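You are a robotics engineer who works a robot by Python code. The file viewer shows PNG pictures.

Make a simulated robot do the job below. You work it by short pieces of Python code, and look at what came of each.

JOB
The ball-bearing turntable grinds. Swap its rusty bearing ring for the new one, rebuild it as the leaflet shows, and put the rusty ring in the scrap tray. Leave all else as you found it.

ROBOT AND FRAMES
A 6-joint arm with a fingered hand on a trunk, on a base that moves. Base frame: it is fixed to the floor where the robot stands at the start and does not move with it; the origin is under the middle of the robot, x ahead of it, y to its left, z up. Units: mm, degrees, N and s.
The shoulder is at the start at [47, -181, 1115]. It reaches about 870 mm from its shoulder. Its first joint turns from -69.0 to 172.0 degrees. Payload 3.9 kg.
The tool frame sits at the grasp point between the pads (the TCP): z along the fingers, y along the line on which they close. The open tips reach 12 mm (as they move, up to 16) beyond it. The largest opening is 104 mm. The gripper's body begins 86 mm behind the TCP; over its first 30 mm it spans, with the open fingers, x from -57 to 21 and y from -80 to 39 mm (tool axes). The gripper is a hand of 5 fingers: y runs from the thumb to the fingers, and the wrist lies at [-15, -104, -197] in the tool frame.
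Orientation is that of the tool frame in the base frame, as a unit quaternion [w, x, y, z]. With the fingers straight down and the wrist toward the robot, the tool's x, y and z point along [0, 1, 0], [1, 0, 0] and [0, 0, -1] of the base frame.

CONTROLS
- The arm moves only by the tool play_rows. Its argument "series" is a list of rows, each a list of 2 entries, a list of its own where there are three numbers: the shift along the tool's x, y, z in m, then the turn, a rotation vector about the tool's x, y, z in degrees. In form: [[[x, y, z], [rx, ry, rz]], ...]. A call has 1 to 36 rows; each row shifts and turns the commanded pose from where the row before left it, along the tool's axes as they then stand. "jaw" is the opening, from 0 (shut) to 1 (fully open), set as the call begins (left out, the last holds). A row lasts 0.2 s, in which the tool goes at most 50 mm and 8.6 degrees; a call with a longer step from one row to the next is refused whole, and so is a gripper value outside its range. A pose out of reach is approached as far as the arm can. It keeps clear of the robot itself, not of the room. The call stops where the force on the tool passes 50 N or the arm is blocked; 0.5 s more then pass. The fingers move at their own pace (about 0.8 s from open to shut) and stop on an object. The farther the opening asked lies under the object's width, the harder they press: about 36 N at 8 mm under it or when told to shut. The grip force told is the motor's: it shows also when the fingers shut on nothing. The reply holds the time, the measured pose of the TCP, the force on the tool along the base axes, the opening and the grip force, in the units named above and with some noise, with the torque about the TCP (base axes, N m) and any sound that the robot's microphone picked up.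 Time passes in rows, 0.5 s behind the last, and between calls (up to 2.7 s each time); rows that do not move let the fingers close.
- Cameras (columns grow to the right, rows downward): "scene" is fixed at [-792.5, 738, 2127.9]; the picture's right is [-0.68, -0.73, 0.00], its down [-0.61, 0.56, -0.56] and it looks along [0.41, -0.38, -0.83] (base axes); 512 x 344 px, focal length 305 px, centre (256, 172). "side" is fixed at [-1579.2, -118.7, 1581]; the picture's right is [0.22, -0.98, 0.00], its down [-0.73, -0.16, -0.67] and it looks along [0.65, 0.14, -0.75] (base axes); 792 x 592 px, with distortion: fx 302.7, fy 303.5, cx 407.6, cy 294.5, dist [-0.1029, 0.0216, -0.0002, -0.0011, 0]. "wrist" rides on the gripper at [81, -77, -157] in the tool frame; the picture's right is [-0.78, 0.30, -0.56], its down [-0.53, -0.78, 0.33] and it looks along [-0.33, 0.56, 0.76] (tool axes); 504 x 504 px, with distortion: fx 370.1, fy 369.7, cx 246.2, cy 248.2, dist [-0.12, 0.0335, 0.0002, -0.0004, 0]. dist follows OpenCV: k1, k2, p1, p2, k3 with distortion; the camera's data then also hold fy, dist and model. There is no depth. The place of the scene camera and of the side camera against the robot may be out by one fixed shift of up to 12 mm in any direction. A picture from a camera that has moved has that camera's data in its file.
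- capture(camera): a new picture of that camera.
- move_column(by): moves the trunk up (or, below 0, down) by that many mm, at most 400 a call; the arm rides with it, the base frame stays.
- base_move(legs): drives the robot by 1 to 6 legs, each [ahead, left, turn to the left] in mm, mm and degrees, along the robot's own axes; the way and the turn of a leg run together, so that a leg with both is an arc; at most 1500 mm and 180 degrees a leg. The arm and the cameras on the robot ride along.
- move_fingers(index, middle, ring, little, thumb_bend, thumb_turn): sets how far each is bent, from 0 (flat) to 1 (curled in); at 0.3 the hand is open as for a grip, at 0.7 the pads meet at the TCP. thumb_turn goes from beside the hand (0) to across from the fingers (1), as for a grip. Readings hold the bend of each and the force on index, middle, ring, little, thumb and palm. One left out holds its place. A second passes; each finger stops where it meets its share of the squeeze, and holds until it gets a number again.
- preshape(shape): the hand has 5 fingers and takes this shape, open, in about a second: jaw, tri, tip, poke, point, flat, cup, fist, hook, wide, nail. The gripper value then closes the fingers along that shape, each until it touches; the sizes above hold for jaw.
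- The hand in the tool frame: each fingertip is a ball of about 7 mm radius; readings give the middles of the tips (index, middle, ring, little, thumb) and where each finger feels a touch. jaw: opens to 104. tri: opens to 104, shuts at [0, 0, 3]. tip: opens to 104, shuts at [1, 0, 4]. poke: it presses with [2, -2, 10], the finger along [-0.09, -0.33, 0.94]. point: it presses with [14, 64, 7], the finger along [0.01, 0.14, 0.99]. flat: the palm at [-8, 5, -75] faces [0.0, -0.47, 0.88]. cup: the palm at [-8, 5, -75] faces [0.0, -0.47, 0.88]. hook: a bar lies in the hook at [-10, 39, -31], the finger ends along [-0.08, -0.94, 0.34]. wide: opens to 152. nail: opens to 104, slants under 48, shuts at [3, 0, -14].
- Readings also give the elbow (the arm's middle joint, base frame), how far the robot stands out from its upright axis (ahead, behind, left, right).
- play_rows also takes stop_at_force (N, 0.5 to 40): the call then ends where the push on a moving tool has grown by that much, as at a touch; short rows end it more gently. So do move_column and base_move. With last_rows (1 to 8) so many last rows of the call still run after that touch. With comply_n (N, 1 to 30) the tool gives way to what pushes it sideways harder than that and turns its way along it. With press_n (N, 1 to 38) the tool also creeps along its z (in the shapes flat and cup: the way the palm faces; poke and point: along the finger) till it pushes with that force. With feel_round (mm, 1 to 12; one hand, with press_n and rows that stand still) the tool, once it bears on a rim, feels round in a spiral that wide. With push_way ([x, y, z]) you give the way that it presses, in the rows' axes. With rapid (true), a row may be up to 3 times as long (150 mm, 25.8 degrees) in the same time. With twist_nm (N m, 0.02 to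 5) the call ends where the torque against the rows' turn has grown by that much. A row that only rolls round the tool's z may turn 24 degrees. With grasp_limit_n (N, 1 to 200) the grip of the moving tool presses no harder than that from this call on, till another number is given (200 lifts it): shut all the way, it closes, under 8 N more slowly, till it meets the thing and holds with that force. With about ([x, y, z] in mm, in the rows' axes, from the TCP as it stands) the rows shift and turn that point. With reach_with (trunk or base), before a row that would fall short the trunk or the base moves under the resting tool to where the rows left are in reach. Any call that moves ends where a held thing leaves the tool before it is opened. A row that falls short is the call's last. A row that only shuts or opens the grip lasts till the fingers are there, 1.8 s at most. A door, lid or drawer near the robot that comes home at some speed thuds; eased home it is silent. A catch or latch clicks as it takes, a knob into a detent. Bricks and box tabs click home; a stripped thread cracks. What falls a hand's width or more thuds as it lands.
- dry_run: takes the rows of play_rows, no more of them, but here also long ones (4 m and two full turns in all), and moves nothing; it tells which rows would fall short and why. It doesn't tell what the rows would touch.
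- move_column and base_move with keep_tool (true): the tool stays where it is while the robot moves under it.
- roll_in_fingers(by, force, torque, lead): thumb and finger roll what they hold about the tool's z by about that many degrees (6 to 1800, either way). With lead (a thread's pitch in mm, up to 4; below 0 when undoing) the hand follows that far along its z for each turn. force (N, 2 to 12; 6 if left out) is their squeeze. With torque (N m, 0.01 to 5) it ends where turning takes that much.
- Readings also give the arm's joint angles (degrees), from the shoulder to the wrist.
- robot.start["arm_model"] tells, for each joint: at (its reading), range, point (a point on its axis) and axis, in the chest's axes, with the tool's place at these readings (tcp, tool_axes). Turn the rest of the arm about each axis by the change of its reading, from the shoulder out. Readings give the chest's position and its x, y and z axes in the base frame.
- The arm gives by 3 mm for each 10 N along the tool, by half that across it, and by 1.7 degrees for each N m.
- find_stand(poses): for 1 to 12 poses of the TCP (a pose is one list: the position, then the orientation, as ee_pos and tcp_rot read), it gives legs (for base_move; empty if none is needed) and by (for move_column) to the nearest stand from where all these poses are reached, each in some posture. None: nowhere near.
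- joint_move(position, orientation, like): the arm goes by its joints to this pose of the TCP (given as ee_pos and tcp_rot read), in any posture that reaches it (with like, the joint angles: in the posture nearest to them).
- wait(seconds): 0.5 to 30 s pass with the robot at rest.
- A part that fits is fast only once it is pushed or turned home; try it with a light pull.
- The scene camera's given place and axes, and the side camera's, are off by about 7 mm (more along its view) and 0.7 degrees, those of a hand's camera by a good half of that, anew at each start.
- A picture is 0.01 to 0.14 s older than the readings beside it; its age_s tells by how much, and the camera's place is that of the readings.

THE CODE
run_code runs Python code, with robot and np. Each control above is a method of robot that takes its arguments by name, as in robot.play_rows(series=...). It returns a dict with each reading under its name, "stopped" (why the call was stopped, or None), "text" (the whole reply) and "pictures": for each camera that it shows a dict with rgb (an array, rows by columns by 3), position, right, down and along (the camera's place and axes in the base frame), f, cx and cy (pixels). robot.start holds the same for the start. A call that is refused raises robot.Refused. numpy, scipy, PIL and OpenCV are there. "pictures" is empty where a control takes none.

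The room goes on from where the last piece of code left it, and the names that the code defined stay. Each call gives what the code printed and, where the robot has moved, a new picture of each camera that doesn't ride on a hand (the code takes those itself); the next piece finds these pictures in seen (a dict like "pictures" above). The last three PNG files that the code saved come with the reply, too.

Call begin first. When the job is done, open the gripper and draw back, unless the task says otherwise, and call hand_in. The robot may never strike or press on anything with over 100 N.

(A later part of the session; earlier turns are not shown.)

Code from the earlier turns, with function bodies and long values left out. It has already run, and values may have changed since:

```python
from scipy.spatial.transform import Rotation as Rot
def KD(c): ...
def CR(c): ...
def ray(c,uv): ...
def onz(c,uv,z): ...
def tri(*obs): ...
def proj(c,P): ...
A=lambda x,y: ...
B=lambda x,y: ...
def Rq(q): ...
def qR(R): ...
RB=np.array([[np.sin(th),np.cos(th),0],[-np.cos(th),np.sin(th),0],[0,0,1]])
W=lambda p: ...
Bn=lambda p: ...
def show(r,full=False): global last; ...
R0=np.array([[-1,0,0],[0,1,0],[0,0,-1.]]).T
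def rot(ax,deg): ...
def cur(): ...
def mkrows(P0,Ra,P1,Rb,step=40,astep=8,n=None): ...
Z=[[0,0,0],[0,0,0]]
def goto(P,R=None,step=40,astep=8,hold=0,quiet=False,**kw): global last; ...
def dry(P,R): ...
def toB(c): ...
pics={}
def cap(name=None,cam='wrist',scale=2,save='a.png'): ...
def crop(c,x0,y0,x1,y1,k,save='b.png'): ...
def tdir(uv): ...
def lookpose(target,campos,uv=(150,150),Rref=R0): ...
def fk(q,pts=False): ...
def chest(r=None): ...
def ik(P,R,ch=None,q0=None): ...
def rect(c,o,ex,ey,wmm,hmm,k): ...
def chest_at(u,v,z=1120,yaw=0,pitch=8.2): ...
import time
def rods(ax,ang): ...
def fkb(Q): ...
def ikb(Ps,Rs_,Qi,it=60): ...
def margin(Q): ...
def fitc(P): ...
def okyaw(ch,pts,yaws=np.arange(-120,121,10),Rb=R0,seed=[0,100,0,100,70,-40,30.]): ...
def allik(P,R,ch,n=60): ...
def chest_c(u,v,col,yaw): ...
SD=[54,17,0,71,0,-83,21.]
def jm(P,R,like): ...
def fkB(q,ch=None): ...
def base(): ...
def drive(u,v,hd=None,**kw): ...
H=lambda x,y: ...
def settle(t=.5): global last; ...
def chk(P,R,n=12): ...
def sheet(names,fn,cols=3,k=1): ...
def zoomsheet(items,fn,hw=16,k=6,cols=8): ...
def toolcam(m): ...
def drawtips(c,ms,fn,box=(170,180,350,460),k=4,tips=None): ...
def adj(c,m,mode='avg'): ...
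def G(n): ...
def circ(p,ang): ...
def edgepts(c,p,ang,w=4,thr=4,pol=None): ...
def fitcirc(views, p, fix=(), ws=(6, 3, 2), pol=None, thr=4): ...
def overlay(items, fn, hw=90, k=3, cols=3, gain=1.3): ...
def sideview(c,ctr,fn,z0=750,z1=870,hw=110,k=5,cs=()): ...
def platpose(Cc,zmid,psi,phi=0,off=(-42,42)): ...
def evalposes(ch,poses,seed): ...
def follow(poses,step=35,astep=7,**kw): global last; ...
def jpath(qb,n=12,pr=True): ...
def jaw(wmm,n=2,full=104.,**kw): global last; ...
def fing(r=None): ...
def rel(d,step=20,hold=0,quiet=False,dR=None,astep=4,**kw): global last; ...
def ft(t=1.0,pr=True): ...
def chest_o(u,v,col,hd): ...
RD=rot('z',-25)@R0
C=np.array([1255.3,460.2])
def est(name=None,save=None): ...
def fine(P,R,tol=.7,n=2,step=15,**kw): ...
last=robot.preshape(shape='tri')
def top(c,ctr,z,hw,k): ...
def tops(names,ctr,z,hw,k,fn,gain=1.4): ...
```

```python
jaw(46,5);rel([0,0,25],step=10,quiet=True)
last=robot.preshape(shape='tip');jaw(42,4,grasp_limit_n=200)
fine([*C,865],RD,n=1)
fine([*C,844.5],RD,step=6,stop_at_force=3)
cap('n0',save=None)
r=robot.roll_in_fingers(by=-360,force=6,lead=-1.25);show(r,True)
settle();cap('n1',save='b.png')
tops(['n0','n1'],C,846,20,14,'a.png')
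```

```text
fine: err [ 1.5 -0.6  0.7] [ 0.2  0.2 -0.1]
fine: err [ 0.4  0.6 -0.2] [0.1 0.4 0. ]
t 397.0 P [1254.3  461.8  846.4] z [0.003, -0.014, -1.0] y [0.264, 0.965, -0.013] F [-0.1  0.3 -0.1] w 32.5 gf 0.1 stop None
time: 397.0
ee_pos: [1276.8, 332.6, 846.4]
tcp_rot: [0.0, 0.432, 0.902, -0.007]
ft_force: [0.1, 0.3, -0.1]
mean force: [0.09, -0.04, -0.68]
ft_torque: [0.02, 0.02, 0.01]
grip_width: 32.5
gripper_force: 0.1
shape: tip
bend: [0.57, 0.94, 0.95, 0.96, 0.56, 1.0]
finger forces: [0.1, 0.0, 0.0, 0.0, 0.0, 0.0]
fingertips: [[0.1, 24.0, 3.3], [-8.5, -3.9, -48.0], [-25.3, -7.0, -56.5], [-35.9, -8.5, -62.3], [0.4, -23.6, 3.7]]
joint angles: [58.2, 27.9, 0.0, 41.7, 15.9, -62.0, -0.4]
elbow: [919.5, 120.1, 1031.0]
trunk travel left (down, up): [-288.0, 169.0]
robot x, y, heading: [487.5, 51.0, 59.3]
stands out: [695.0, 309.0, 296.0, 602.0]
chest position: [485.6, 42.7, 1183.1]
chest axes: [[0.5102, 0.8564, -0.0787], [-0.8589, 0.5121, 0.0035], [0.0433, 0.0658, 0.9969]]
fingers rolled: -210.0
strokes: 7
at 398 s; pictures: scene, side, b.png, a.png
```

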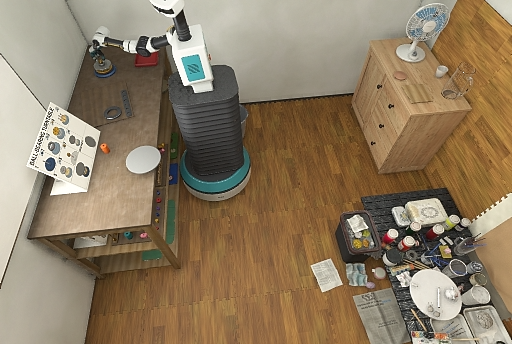

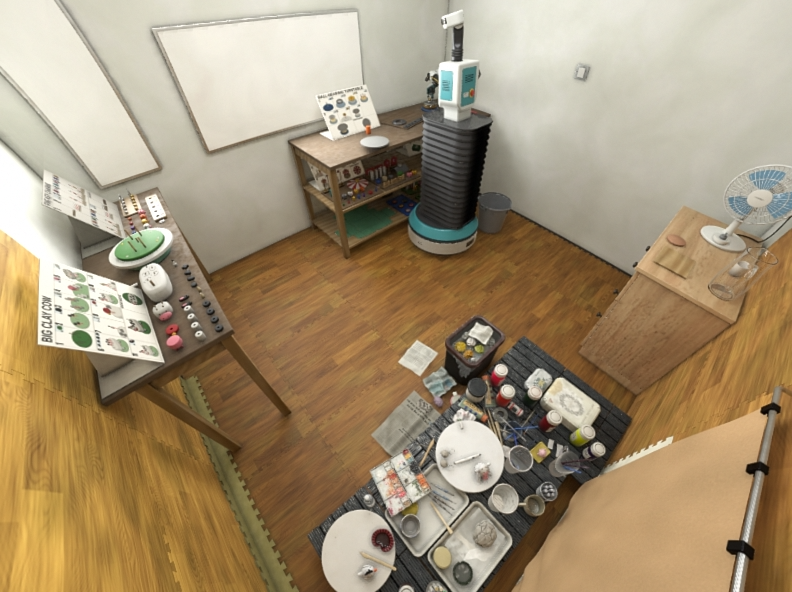

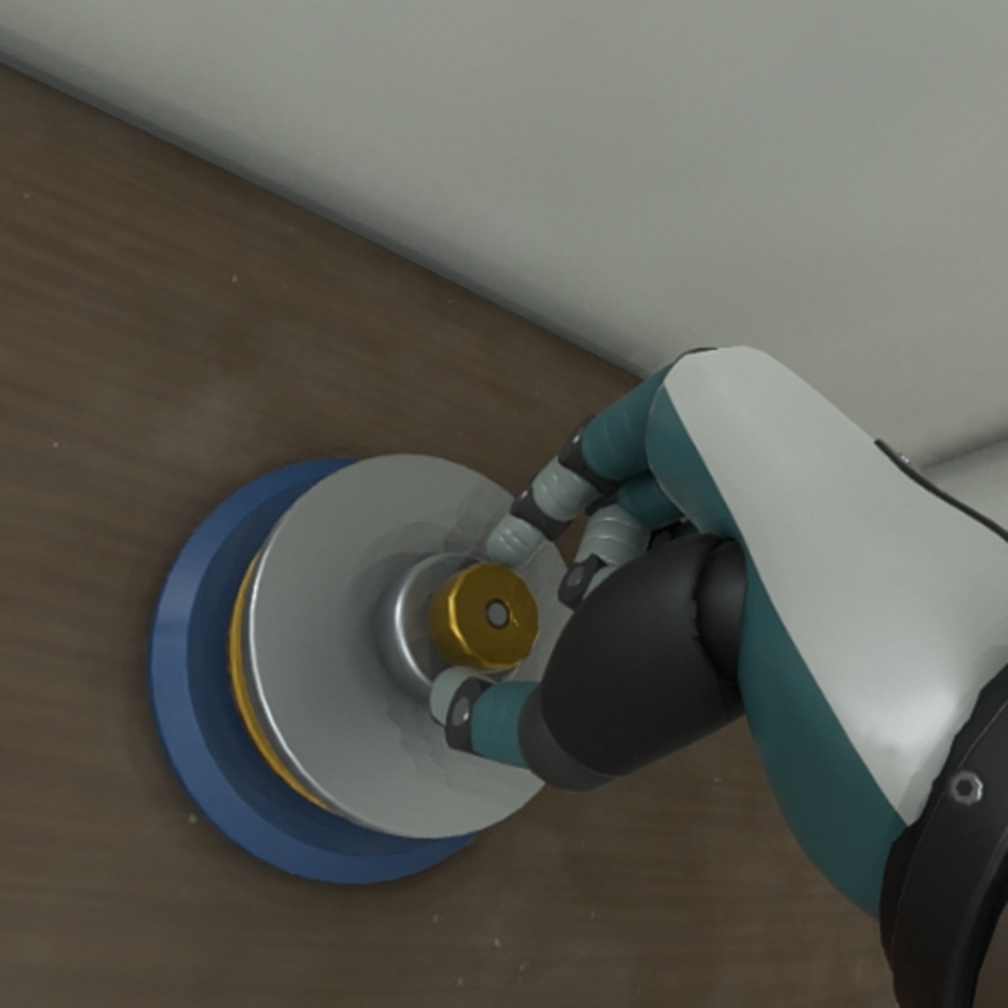

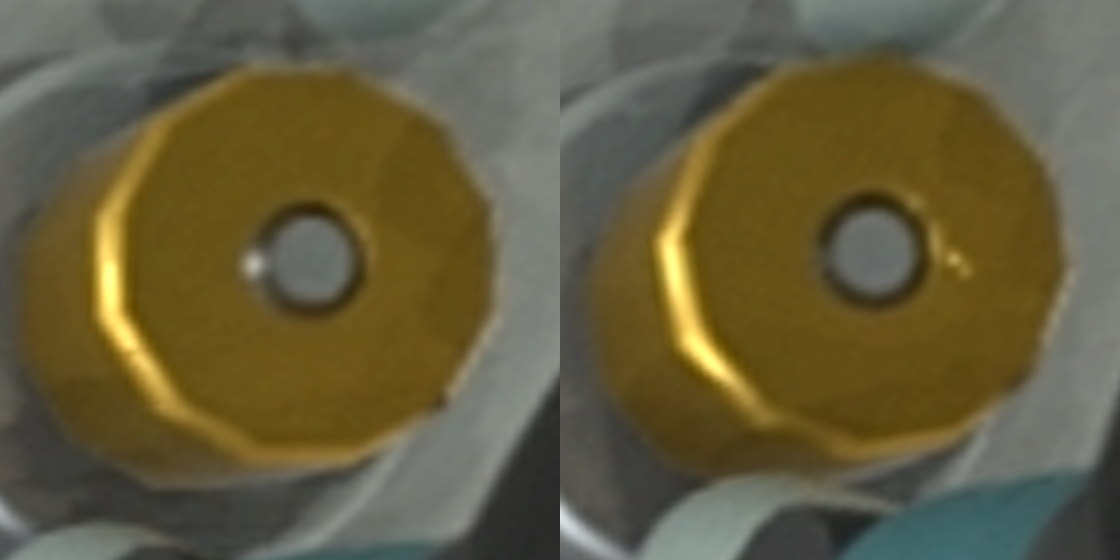

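```python
def nutrise(n,z0=846):
    c=G(n);az=np.degrees(np.arctan2(C[1]-c['position'][1],C[0]-c['position'][0]))
    rc_,e,k=fitcirc([(c,az+np.arange(10,110,3.)),(c,az+np.arange(-110,-60,3.))],[*C,817.5,57.1],fix=(2,3),ws=(4,2))
    hole=None
    # nut outline centre from colour
    im=c['rgb'].astype(float);m=((im[...,0]-im[...,2])>35)&(im[...,0]>im[...,1])
    x,y=proj(c,[*C,z0])[0];yy,xx=np.mgrid[:504,:504];m&=np.hypot(xx-x,yy-y)<40
    nt,e2,k2=fitcirc([(c,az+np.arange(-95,-15,3.)),(c,az+np.arange(35,85,3.))],[*C,z0,13.9],fix=(2,3),ws=(5,3,2),pol=(-1,0,1))
    d=np.array([np.cos(np.radians(az)),np.sin(np.radians(az))]);tn=np.hypot(*(C-c['position'][:2]))/(c['position'][2]-z0)
    return round(z0+((nt[:2]-rc_[:2])@d)/tn,2),rc_[:2].round(1),e2
for n in('g1','n0','n1'): print(n,nutrise(n))
tot=210;t0=time.time()
for i in range(3):
    r=robot.roll_in_fingers(by=-720,force=6,lead=-1.25);last=r;tot-=r['fingers rolled']
    settle();cap('n%d'%(i+2),save=None)
    print(r['text'].split('chest axes')[1].split('\n')[1:],r['stopped'],tot,cur()[0],r['grip_width'],nutrise('n%d'%(i+2),847),round(time.time()-t0))
    if r['stopped'] or r['gripper_force']>2: break
tops(['n1','n%d'%(i+2)],C,846,20,14,'a.png')
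```

```text
g1 (np.float64(847.75), array([1254.4,  461. ]), 0.21)
n0 (np.float64(847.82), array([1255.7,  460.8]), 0.2)
n1 (np.float64(848.56), array([1255.9,  461.2]), 0.23)
['fingers rolled: -240.0', 'strokes: 8'] None 450.0 [1254.3  460.9  847.6] 31.1 (np.float64(849.53), array([1254.8,  460.8]), 0.19) 113
['fingers rolled: 0.0', 'strokes: 0', 'stopped: the arm has no room for the strokes'] the arm has no room for the strokes 450.0 [1255.   460.8  847.1] 22.6 (np.float64(849.13), array([1254.5,  460.8]), 0.24) 121
at 473 s; pictures: scene, side, a.png
```

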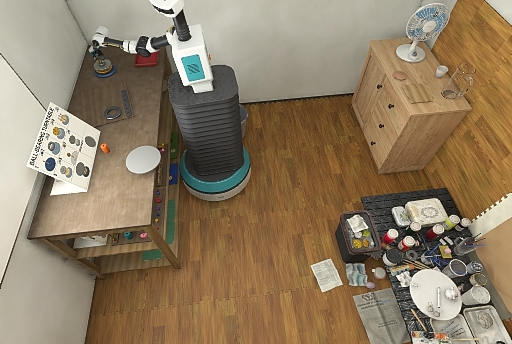

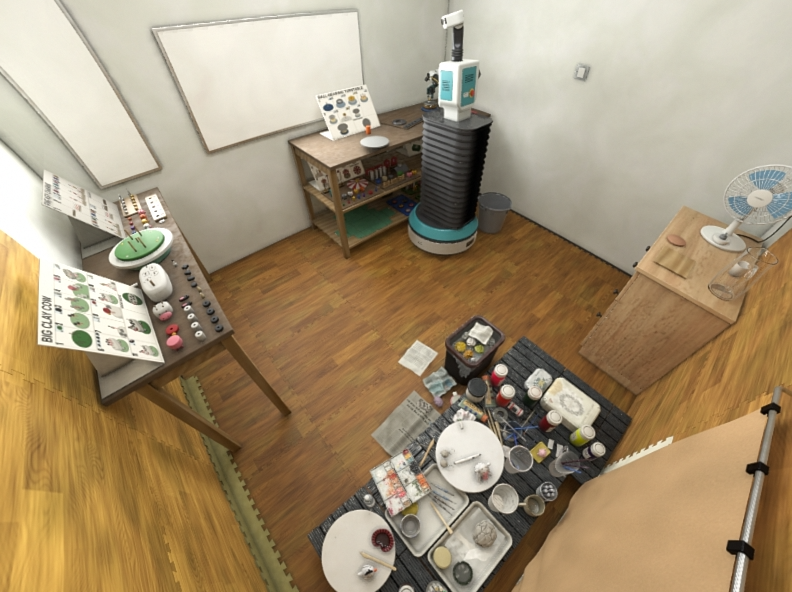

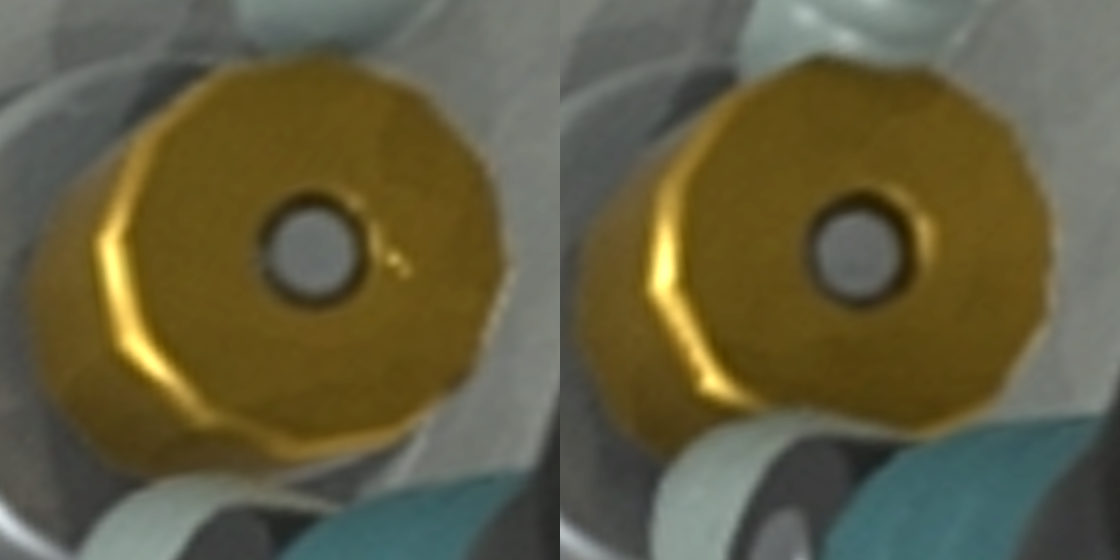

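```python
show(last);print(chest()[0],base())
bu,bv,bh=base()
print(chest_o(bu,bv,63,bh)[0])
for col in (63,30,0,-30):
    ch=chest_o(bu,bv,col,bh);o=''
    for y in (-100,-90,-75,-60,-30,0,10,20,30):
        Q,e,m,sv,ez=evalposes(ch,[([*C,852],rot('z',y)@R0)],SD);o+=' | %d: %d %d %d'%(y,e,m,sv)
    print(col,o,round(ez))
```

```text
t 472.6 P [1255.   460.8  847.1] z [0.012, -0.02, -1.0] y [0.272, 0.962, -0.016] F [-1.2  0.3  0.1] w 22.6 gf 35.8 stop None
[ 783.7 -236.8 1183.1] (np.float64(780.0331415028961), np.float64(-229.1365273305916), 5.199999999999996)
[ 780.3 -232.1 1186.2]
63  | -100: 43 0 4 | -90: 30 0 4 | -75: 9 0 4 | -60: 0 25 32 | -30: 0 42 52 | 0: 0 33 29 | 10: 4 13 2 | 20: 27 3 18 | 30: 46 12 6 1123
30  | -100: 32 0 3 | -90: 18 0 3 | -75: 0 18 21 | -60: 0 36 48 | -30: 0 45 62 | 0: 0 43 43 | 10: 0 33 27 | 20: 9 13 4 | 30: 34 9 10 1114
0  | -100: 24 0 3 | -90: 12 15 17 | -75: 0 28 37 | -60: 0 36 56 | -30: 0 39 66 | 0: 0 40 50 | 10: 0 39 37 | 20: 0 24 12 | 30: 16 17 0 1075
-30  | -100: 11 0 3 | -90: 0 16 20 | -75: 0 28 51 | -60: 0 29 65 | -30: 0 33 71 | 0: 0 34 56 | 10: 0 33 46 | 20: 0 32 32 | 30: 5 17 1 1057
at 473 s; pictures: none, as the robot has not moved
```

```python
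jaw(44,5);goto([*C,885],rot('z',-35)@R0,step=10,quiet=True)
show(robot.move_column(by=-80,keep_tool=True));print(last['joint angles'],chest()[0],last['trunk travel left (down, up)'])
last=robot.preshape(shape='tri');jaw(42,4)
turned=450+71.
def zn(): return 844.3+turned/360*1.25
YA,YB=-70,8
def rollrows(deg,dz=0,per=12):
    n=int(np.ceil(abs(deg)/per));return [[[0,0,-dz/n/1000],[0,0,-deg/n]]]*n
def play(rows,**kw):
    global last
    last=robot.play_rows(series=rows,**kw);return last
def recenter(z,yaw,tol=.8):
    p,Rm,c=est();R=rot('z',yaw)@R0;e=np.array([*C,z])-p;ea=Rot.from_matrix(R@Rm.T).as_rotvec()
    if np.linalg.norm(e)>tol or np.degrees(np.linalg.norm(ea))>.6: rel(e*.8,dR=Rot.from_rotvec(ea*.8).as_matrix(),quiet=True)
    return e
def unscrew(n,pull=True):
    global turned
    for i in range(n):
        e=recenter(zn(),YA)
        jaw(0,4,grasp_limit_n=10)
        r=play(rollrows(YB-YA,(YB-YA)/360*1.25)+[Z]*2);turned+=YB-YA
        F0=RB.T@np.array(r['mean force']);tz=r['ft_torque'][2];w_=r['grip_width']
        if r['stopped']: print(r['stopped']);return 'stop'
        r=play([[[0,0,-.001],[0,0,0]]]*2+[Z]*3);F1=RB.T@np.array(r['mean force'])
        print(int(turned),'e',e,'F0',F0,'tz',tz,'pull',F1,'w',w_,'z',cur()[0][2].round(1))
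        if F1[2]>-1.6:
            r=play([[[0,0,-.001],[0,0,0]]]*2+[Z]*3);F1=RB.T@np.array(r['mean force']);print('  more',F1,cur()[0])
            if F1[2]>-1.8: return 'free?'
            play([[[0,0,.002],[0,0,0]]])
        play([[[0,0,.002],[0,0,0]]])
        jaw(42,3);play(rollrows(YA-YB,0,20)+[Z])
    return 'on'
fine([*C,870],rot('z',YA)@R0,n=1);fine([*C,zn()],rot('z',YA)@R0,step=6,stop_at_force=3)
t0=time.time();print(unscrew(4),time.time()-t0)
settle();cap('n4');print(nutrise('n4',848))
```

```text
t 477.8 P [1255.8  459.9  886.6] z [-0.002, -0.002, -1.0] y [0.578, 0.816, -0.003] F [-0.4 -0.6  0. ] w 44.2 gf 0.0 stop None
[64.3, 28.6, 0.0, 61.2, 3.2, -84.3, 22.1] [ 780.5 -214.  1102.5] [-208.0, 249.0]
fine: err [-0.7  0.4 -0.4] [-0.1  0.  -0.2]
fine: err [ 0.2 -0.  -0.2] [-0.1 -0.  -0.1]
599 e [-0.2  0.   0.2] F0 [-1.1  1.5  0.6] tz -0.02 pull [-0.6 -0.3 -2.3] w 20.9 z 846.1
677 e [-0.8  0.3  1.2] F0 [-1.7  0.7  0.3] tz 0.01 pull [-2.6  1.5 -1.8] w 21.2 z 845.2
755 e [ 0.4 -0.6  1. ] F0 [1.9 1.6 0.2] tz -0.03 pull [ 1.   0.7 -2.1] w 22.7 z 848.0
833 e [-1.3 -0.4  0.2] F0 [1.5 3.2 0.2] tz -0.06 pull [ 1.3  2.3 -2.2] w 22.3 z 848.0
on 63.97775983810425
(np.float64(849.48), array([1254.8,  461.3]), 0.27)
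at 524 s; pictures: scene, side, a.png
```

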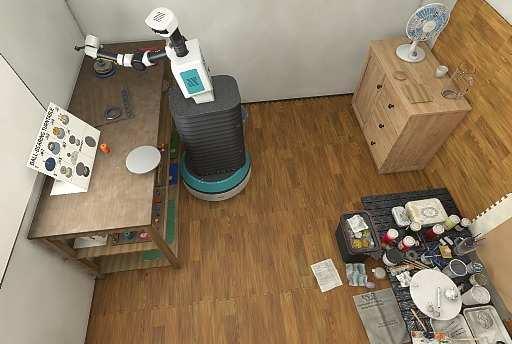

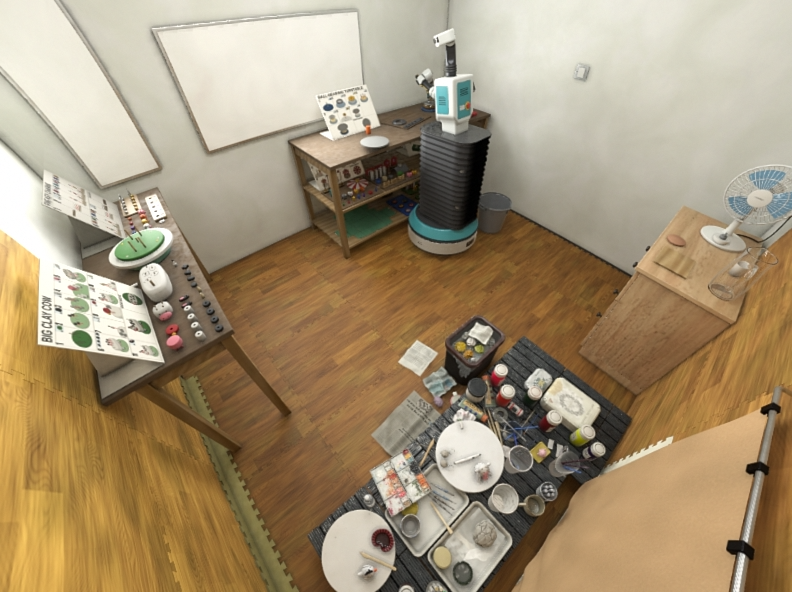

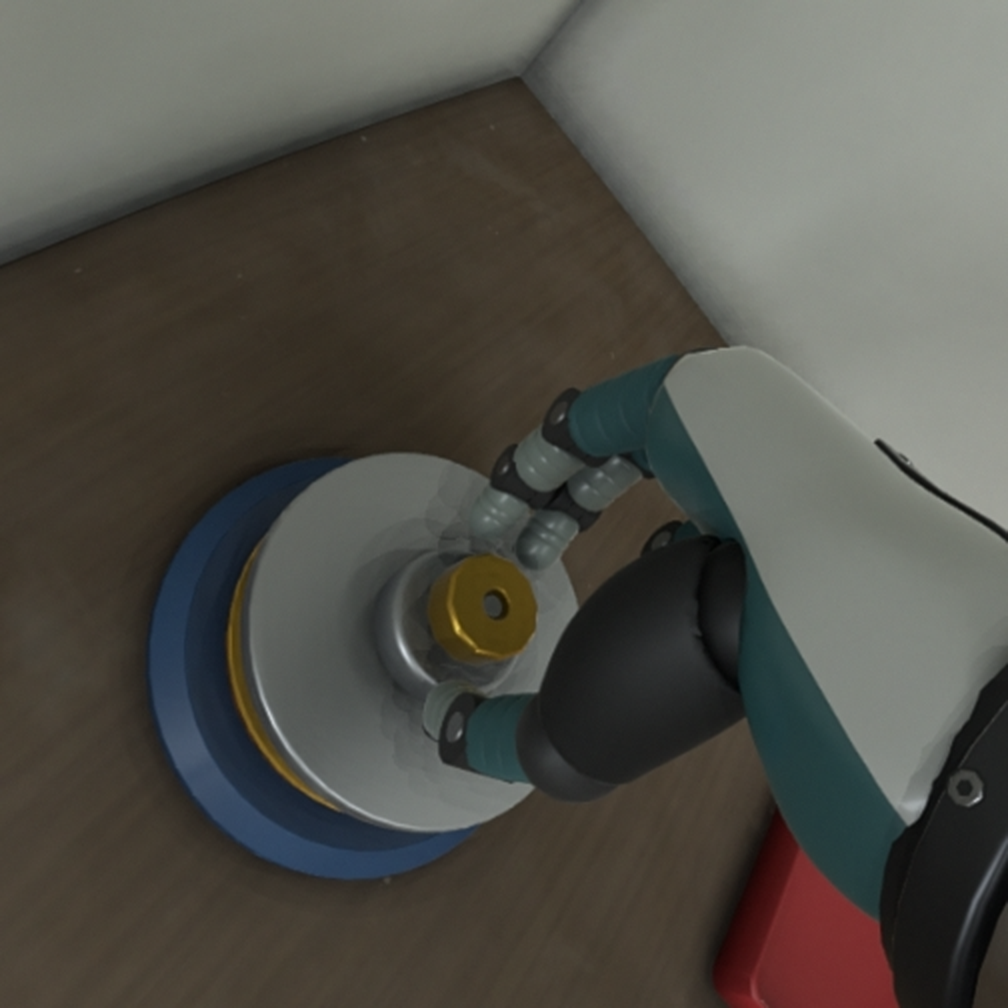

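```python
print(unscrew(8))
settle();cap('n5',save=None);print(nutrise('n5',850),zn())
tops(['n4','n5'],C,846,22,13,'a.png')
```

```text
911 e [ 2.2 -0.5 -0.6] F0 [0.1 2.8 0.4] tz -0.05 pull [ 0.4  3.8 -2.8] w 21.4 z 848.1
989 e [-1.9  1.1  0.7] F0 [0.3 0.7 0.2] tz -0.03 pull [ 1.4  0.3 -3.5] w 23.8 z 848.7
1067 e [-1.4  0.3  0.5] F0 [3.  0.2 0.7] tz -0.05 pull [ 1.2 -1.4 -0.7] w 23.5 z 848.9
  more [ 0.3 -0.5 -5.7] [1254.6  460.8  849.4]
1145 e [ 1.1 -0.7  0. ] F0 [2.3 3.2 0.1] tz -0.02 pull [ 2.3  3.9 -2.3] w 19.7 z 849.1
1223 e [ 0.7 -0.2  1.3] F0 [ 0.9  0.7 -0.1] tz -0.05 pull [ 1.6  3.2 -1.9] w 22.3 z 848.0
1301 e [-0.1 -0.2 -0.7] F0 [0.4 0.9 0.4] tz -0.05 pull [0.1 1.3 0. ] w 22.4 z 849.5
  more [-0.6  0.6 -4.6] [1255.9  460.9  848.5]
1379 e [-0.2  0.9  0.5] F0 [0.5 1.  0.4] tz -0.03 pull [-0.  -0.3 -1.9] w 22.8 z 849.6
1457 e [-0.7  0.5 -0. ] F0 [-0.6  1.   0.4] tz -0.02 pull [-2.8 -0.4 -2.2] w 22.8 z 850.9
on
(np.float64(851.28), array([1255.6,  459.3]), 0.26) 849.3590277777778
at 604 s; pictures: scene, side, a.png
```

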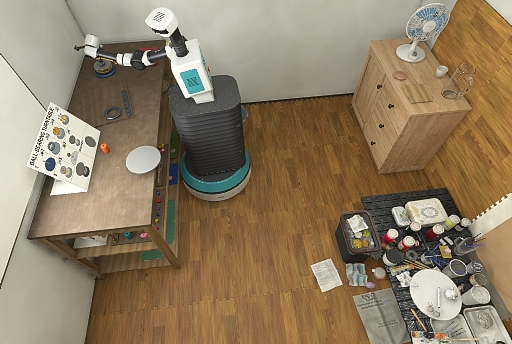

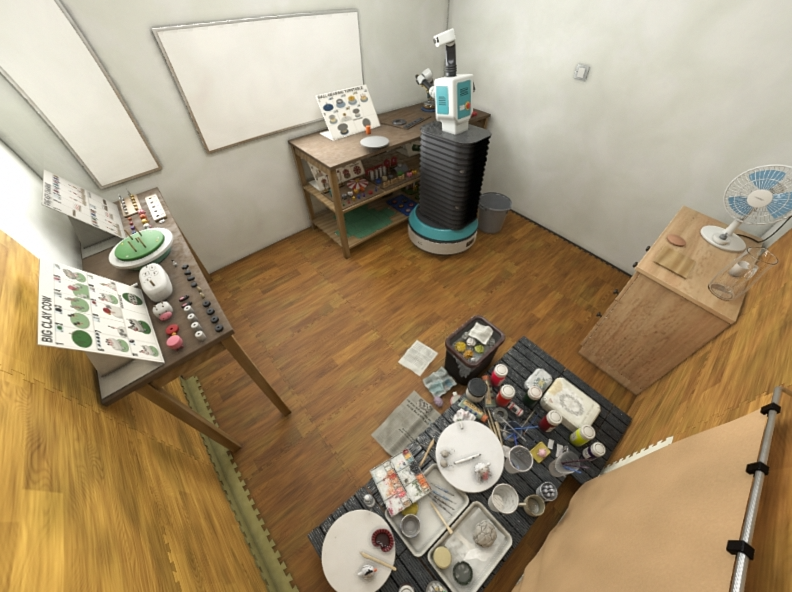

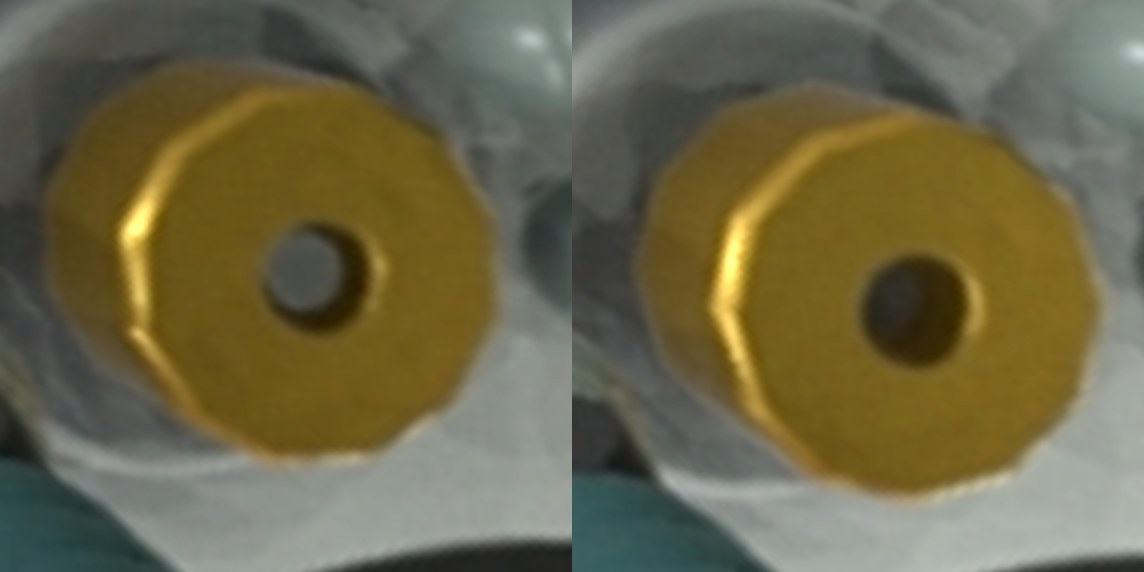

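```python
res_=unscrew(10);print(res_)
settle();cap('n6',save='b.png');print(nutrise('n6',853),zn())
tops(['n5','n6'],C,846,22,13,'a.png')
```

```text
1535 e [0.  0.3 0.5] F0 [ 0.6 -0.6  0.2] tz -0.01 pull [ 1.   0.1 -0.3] w 20.2 z 851.3
  more [ 0.2  0.2 -0.6] [1254.3  460.7  853. ]
free?
(np.float64(855.06), array([1254.6,  460.6]), 0.25) 849.629861111111
at 611 s; pictures: scene, side, b.png, a.png
```

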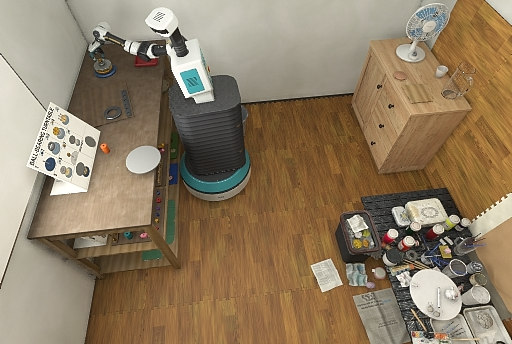

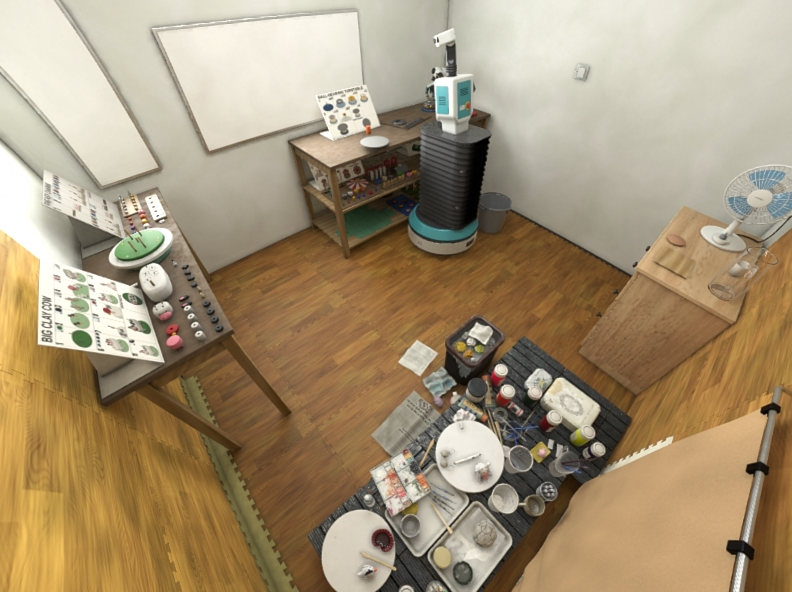

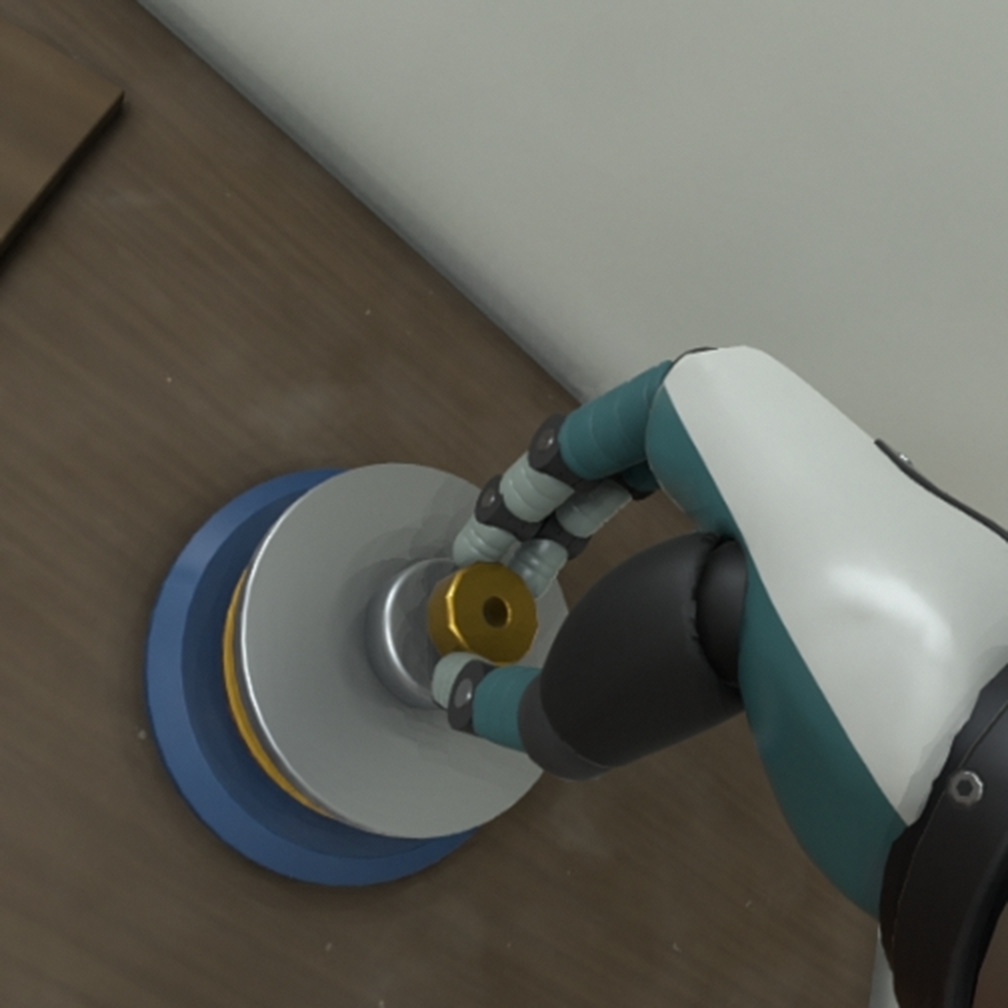

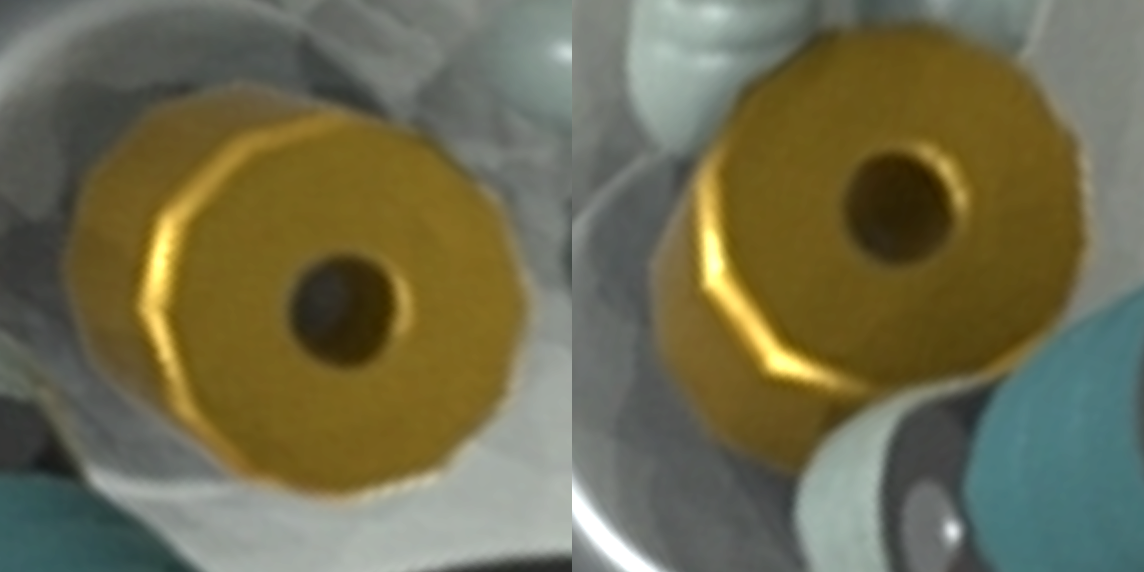

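```python
rel([0,0,12],step=2,stop_at_force=3);rel([0,0,25],step=8,stop_at_force=3);ft();fing();cap('n7')
def reachmap(ch,zs=(772,830,890),us=np.arange(900,1451,50),vs=np.arange(560,99,-50),yaws=np.arange(-70,41,10)):
    cp,cr=ch;G_=[(u,v,y,z) for v in vs for u in us for y in yaws for z in zs]
    Ps=np.array([cr.T@(np.array([u,v,z])-cp) for u,v,y,z in G_]);Rs_=np.array([cr.T@rot('z',y)@R0 for u,v,y,z in G_])
    Q,e,sv,ps=ikb(Ps,Rs_,np.tile(SD,(len(G_),1)));ez=(cp+ps[:,2]@cr.T)[:,2]
    ok=((e<1)&(margin(Q)>3)&(sv>25)&(ez>825)).reshape(len(vs),len(us),len(yaws),-1).all(3)
    print('    ',' '.join('%7d'%u for u in us))
    for i,v in enumerate(vs): print('%4d'%v,' '.join(('%3d:%-3d'%(yaws[o].min(),yaws[o].max()) if o.any() else '      .') for o in ok[i]))
reachmap(chest());reachmap(chest_o(*base()[:2],50,base()[2]))
```

```text
t 612.7 P [1254.5  462.2  865. ] z [-0.006, -0.002, -1.0] y [-0.135, 0.991, -0.001] F [ 0.1  0.8 -0.1] w 20.4 gf 10.4 stop None
t 614.1 P [1255.4  460.8  889.1] z [-0.006, -0.002, -1.0] y [-0.135, 0.991, -0.001] F [-0.1  0.8 -1.5] w 20.3 gf 9.8 stop None
P [1255.2  460.9  888.9] Fmean [0.11, 0.02, -0.64] T [0.037, 0.051, -0.01] w 20.3 gf 9.4 ff [7.8, 4.1, 0.1, 0.1, 10.1, 0.1] 
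w 20.3 gf 9.4 ff [7.8, 4.1, 0.1, 0.1, 10.1, 0.1] tips [[8.5, 15.8, 3.5], [-7.9, 16.8, 4.2], [-24.3, -4.3, -64.5], [-36.7, -4.7, -71.0], [-0.2, -19.9, 2.5]] {'touch': [[7.0, 12.9, 4.0], [-6.5, 13.0, 3.6], None, None, [-0.7, -15.3, 3.3]]}
         900     950    1000    1050    1100    1150    1200    1250    1300    1350    1400    1450
 560 -10:10  -20:10  -20:0   -10:-10       .       .       .       .       .       .       .       .
 510 -50:40  -60:40  -60:40  -60:40  -60:30  -60:10  -50:0         .       .       .       .       .
 460 -70:40  -70:40  -70:40  -70:40  -70:40  -70:40  -70:30  -70:10  -60:-10       .       .       .
 410 -70:40  -70:40  -70:40  -70:40  -70:40  -70:40  -70:40  -70:40  -70:20  -70:0   -50:-30       .
 360       . -60:-50 -60:40   20:40    0:40  -60:40  -70:40  -70:40  -70:40  -70:20  -70:0   -70:-30
 310       .       .       .  30:40    0:40  -20:40  -40:40  -60:40  -70:40  -70:40  -70:20  -70:-10
 260       .       .       .  10:40        .       .       .       .       .       .       .       .
 210       .       .       .       .       .       .       .       .       .       .       .       .
 160       .       .       .       .       .       .       .       .       .       .       .       .
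 110       .       .       .       .       .       .       .       .       .       .       .       .
         900     950    1000    1050    1100    1150    1200    1250    1300    1350    1400    1450
 560       .       .       .       .       .       .       .       .       .       .       .       .
 510 -30:30  -40:20  -40:20  -40:10  -30:0         .       .       .       .       .       .       .
 460 -60:40  -70:40  -70:40  -70:40  -70:30  -70:20  -60:10  -40:-20       .       .       .       .
 410 -70:40  -70:40  -70:40  -70:40  -70:40  -70:40  -70:30  -70:20  -70:0   -40:-40       .       .
 360 -40:40  -70:40  -70:40  -70:40  -70:40  -70:40  -70:40  -70:40  -70:20  -70:0   -60:-30       .
 310 -10:40  -70:40  -70:40  -70:40  -70:40  -70:40  -70:40  -70:40  -70:40  -70:20  -70:0   -70:-30
 260  10:40  -30:40  -70:40  -60:40  -50:40  -50:-20 -60:-40 -70:-50 -70:40  -70:40  -70:20  -70:-50
 210  20:20  -10:40  -70:40  -40:0   -40:-30 -50:-50       .       .       .       .       .       .
 160       .       . -50:-30       .       .       .       .       .       .       .       .       .
 110       .       .       .       .       .       .       .       .       .       .       .       .
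at 615 s; pictures: scene, side, a.png
```

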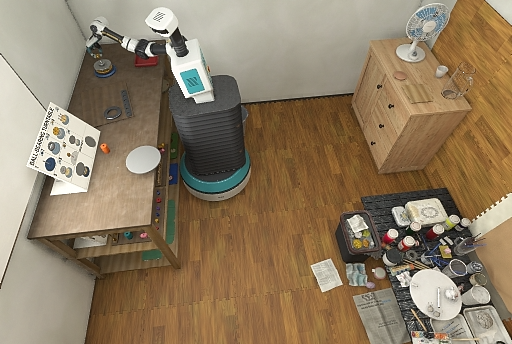

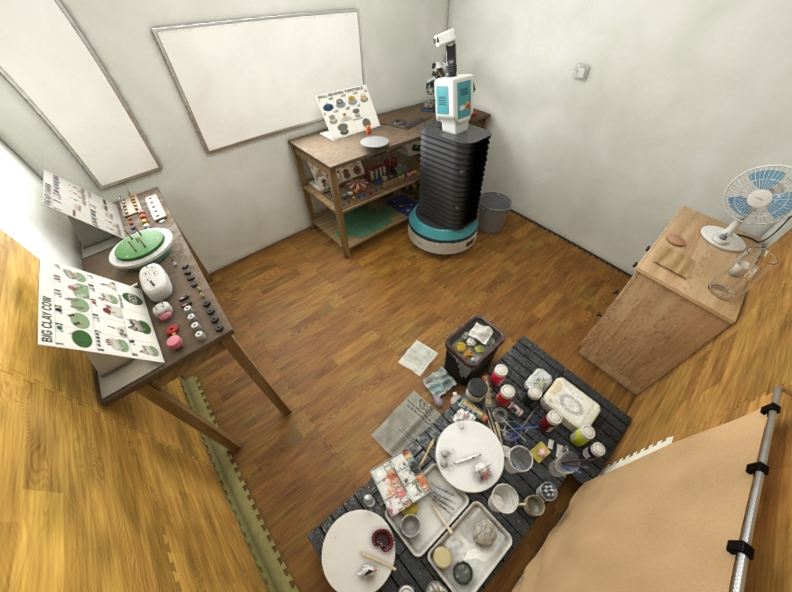

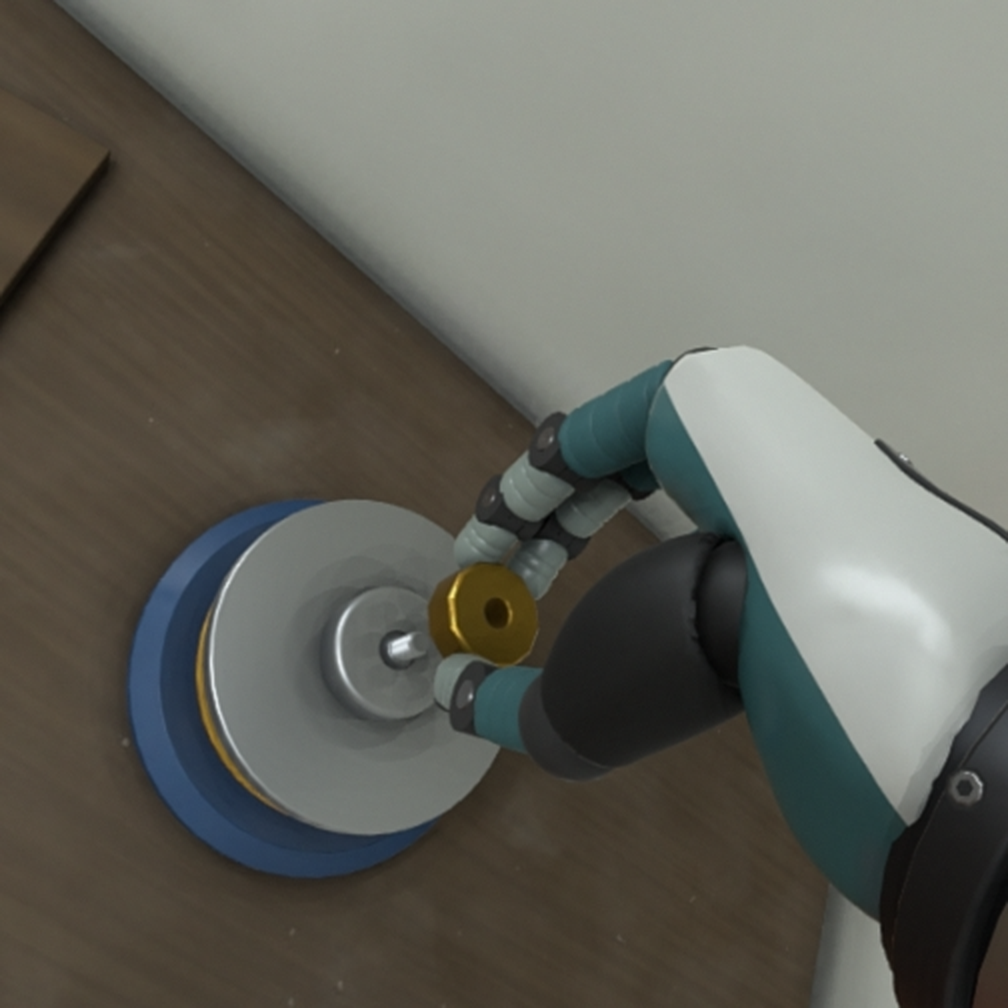

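```python
show(robot.move_column(by=35));print(chest()[0])
NUT=np.array([1025,505.])
print(chk([*NUT,900],RD),chk([*NUT,780],RD))
goto([*NUT,900],RD,step=25,astep=5);settle();cap('s1',save='b.png')
fine([*NUT,795],RD,step=15,stop_at_force=3,n=1)
rel([0,0,-22],step=1,stop_at_force=2);ft();fing()
cap('s2')
```

```text
t 616.2 P [1256.4  462.2  923.9] z [-0.006, -0.007, -1.0] y [-0.135, 0.991, -0.006] F [0.7 0.  0.5] w 20.2 gf 10.0 stop None
[ 782.6 -224.6 1135.4]
(array([ 64.1,   3.4,   0. ,  58.9, -14.6, -82.5,  25.3]), array([ 0. , 26.4, 47.4]), array([949.4, 123. , 976.2])) (array([ 56.6,   3.2,   0. ,  49.7, -15.8, -66.7,  30.3]), array([ 0. , 26.2, 47.4]), array([950.3, 100.4, 939.4]))
t 618.9 P [1024.6  501.4  900.6] z [0.004, 0.002, -1.0] y [0.416, 0.909, 0.004] F [ 0.1 -0.2 -0.9] w 20.2 gf 9.7 stop None
fine: err [ 0.4  0.1 -0. ] [ 0.1  0.5 -0.3]
t 629.7 P [1024.4  505.5  780.7] z [-0.008, 0.003, -1.0] y [0.427, 0.904, -0.001] F [0.  0.3 1.3] w 21.1 gf 10.3 stop stopped in row 16: the force on the tool changed by as much as was asked; the commanded pose now lies on the row's line, as far along as the tool got
P [1023.2  505.8  781.2] Fmean [0.03, 0.22, 0.49] T [-0.001, -0.05, 0.01] w 21.1 gf 10.3 ff [8.3, 4.8, 0.0, 0.0, 10.2, 0.0] 
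w 21.1 gf 10.3 ff [8.3, 4.8, 0.0, 0.0, 10.2, 0.0] tips [[8.5, 15.8, 3.5], [-8.0, 16.5, 5.1], [-24.3, -4.3, -64.5], [-36.7, -4.7, -71.0], [-0.4, -19.8, 3.6]] {'touch': [[6.1, 11.9, 4.1], [-7.3, 12.7, 6.4], None, None, [-0.1, -15.6, 1.9]]}
at 631 s; pictures: scene, side, b.png, a.png
```

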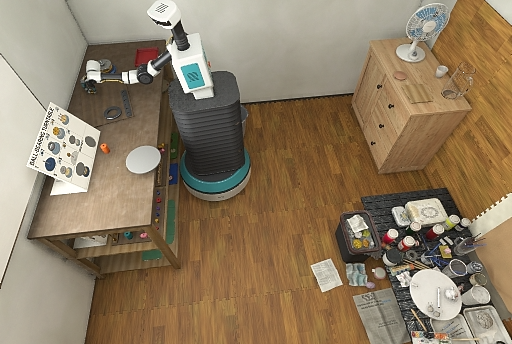

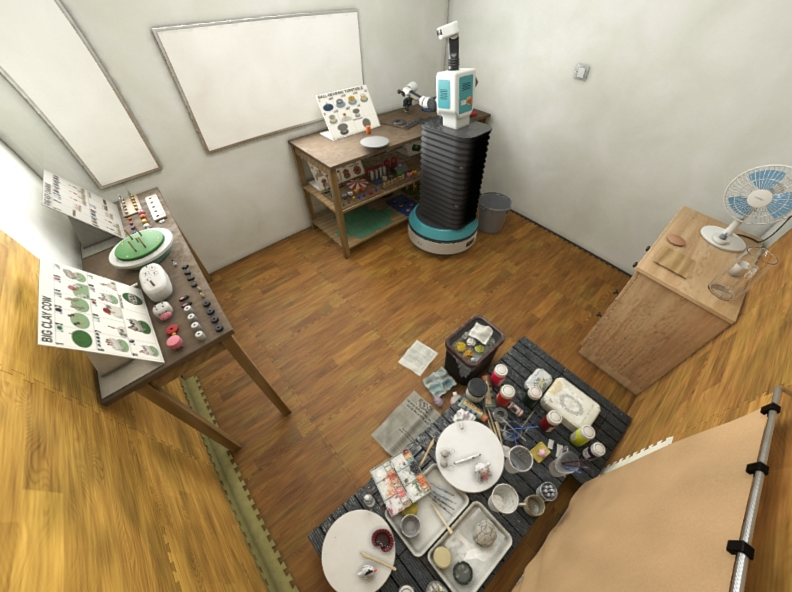

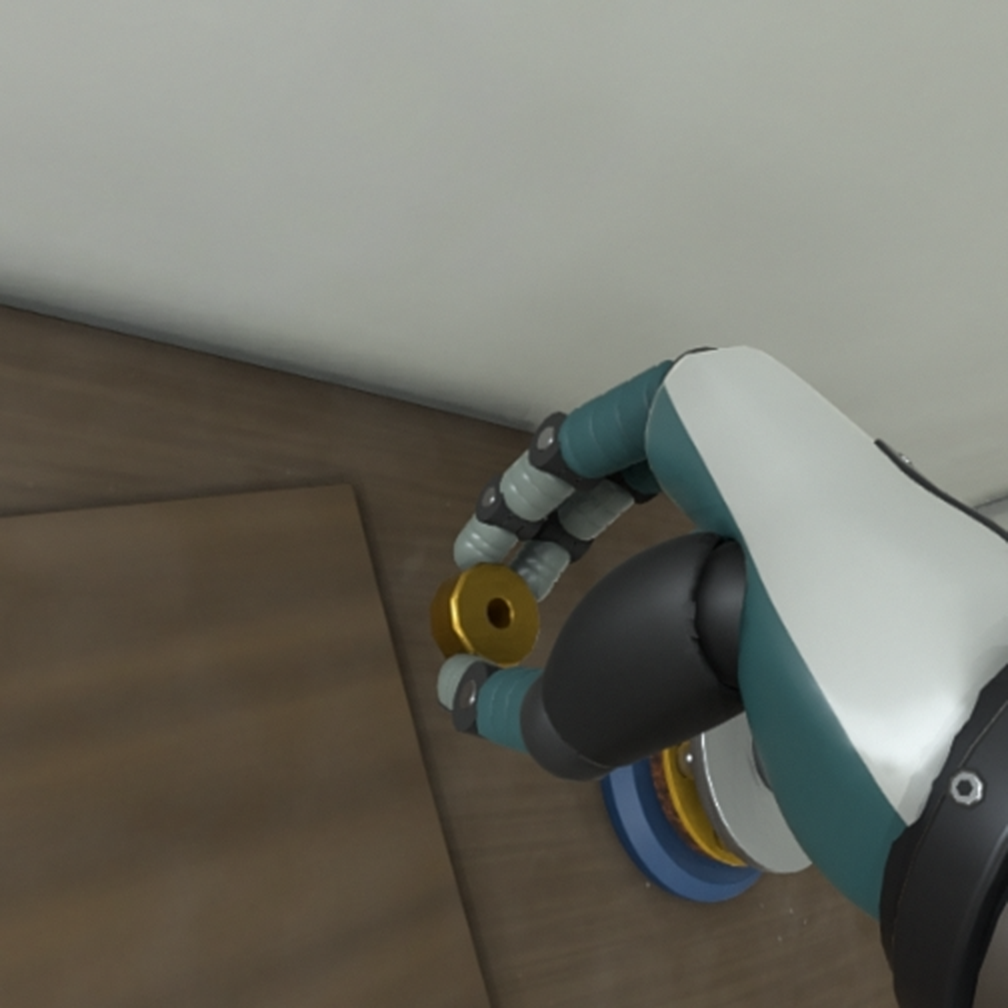

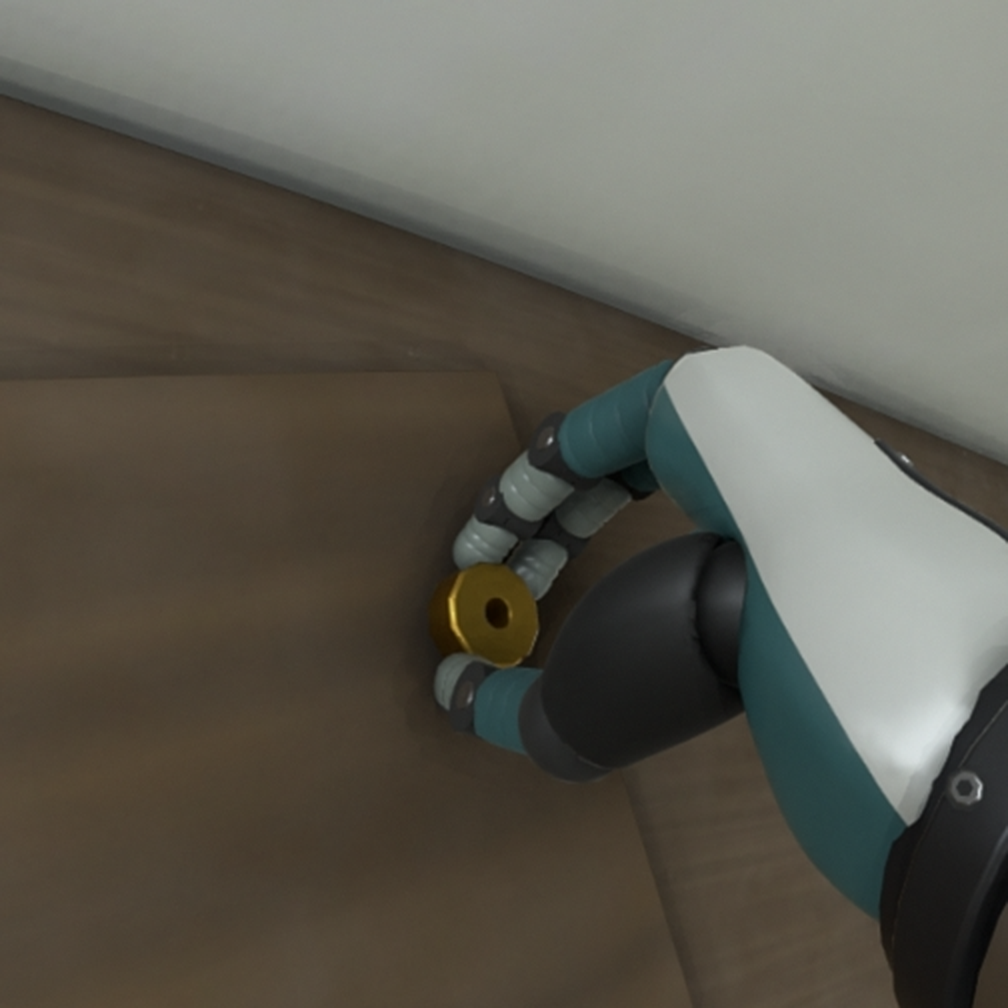

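```python
jaw(40,4);rel([0,0,30],step=8);settle();cap('s3',save='b.png')
goto([1060,480,900],RD,step=30,quiet=True);jaw(62,3,grasp_limit_n=200)
goto([1240,400,900],RD,step=30,quiet=True);settle();cap('r0',save='c.png')
fine([*C,865],RD,n=1)
fine([*C,829.5],RD,step=6,stop_at_force=3);ft();fing();cap('r1')
```

```text
t 633.8 P [1024.4  505.1  810.6] z [-0.01, 0.001, -1.0] y [0.427, 0.904, -0.003] F [-0.3  0.   0.4] w 40.3 gf 0.0 stop None
fine: err [ 0.3 -1.2  0.5] [-0.1 -0.4  0.2]
fine: err [ 1.   0.5 -0.7] [-0.1  0.1  0.3]
P [1255.7  460.4  828.8] Fmean [-0.24, -0.06, 3.38] T [0.112, -0.104, 0.01] w 61.4 gf 0.0 ff [0.1, 3.1, 0.0, 0.1, 0.1, 0.0] 
w 61.4 gf 0.0 ff [0.1, 3.1, 0.0, 0.1, 0.1, 0.0] tips [[9.3, 38.6, 2.7], [-8.6, 37.7, 3.9], [-24.8, -6.6, -55.7], [-36.4, -9.7, -61.9], [0.6, -38.7, 3.2]] {'touch': [None, [-11.9, 37.4, 12.0], None, None, None]}
at 649 s; pictures: scene, side, b.png, c.png, a.png
```

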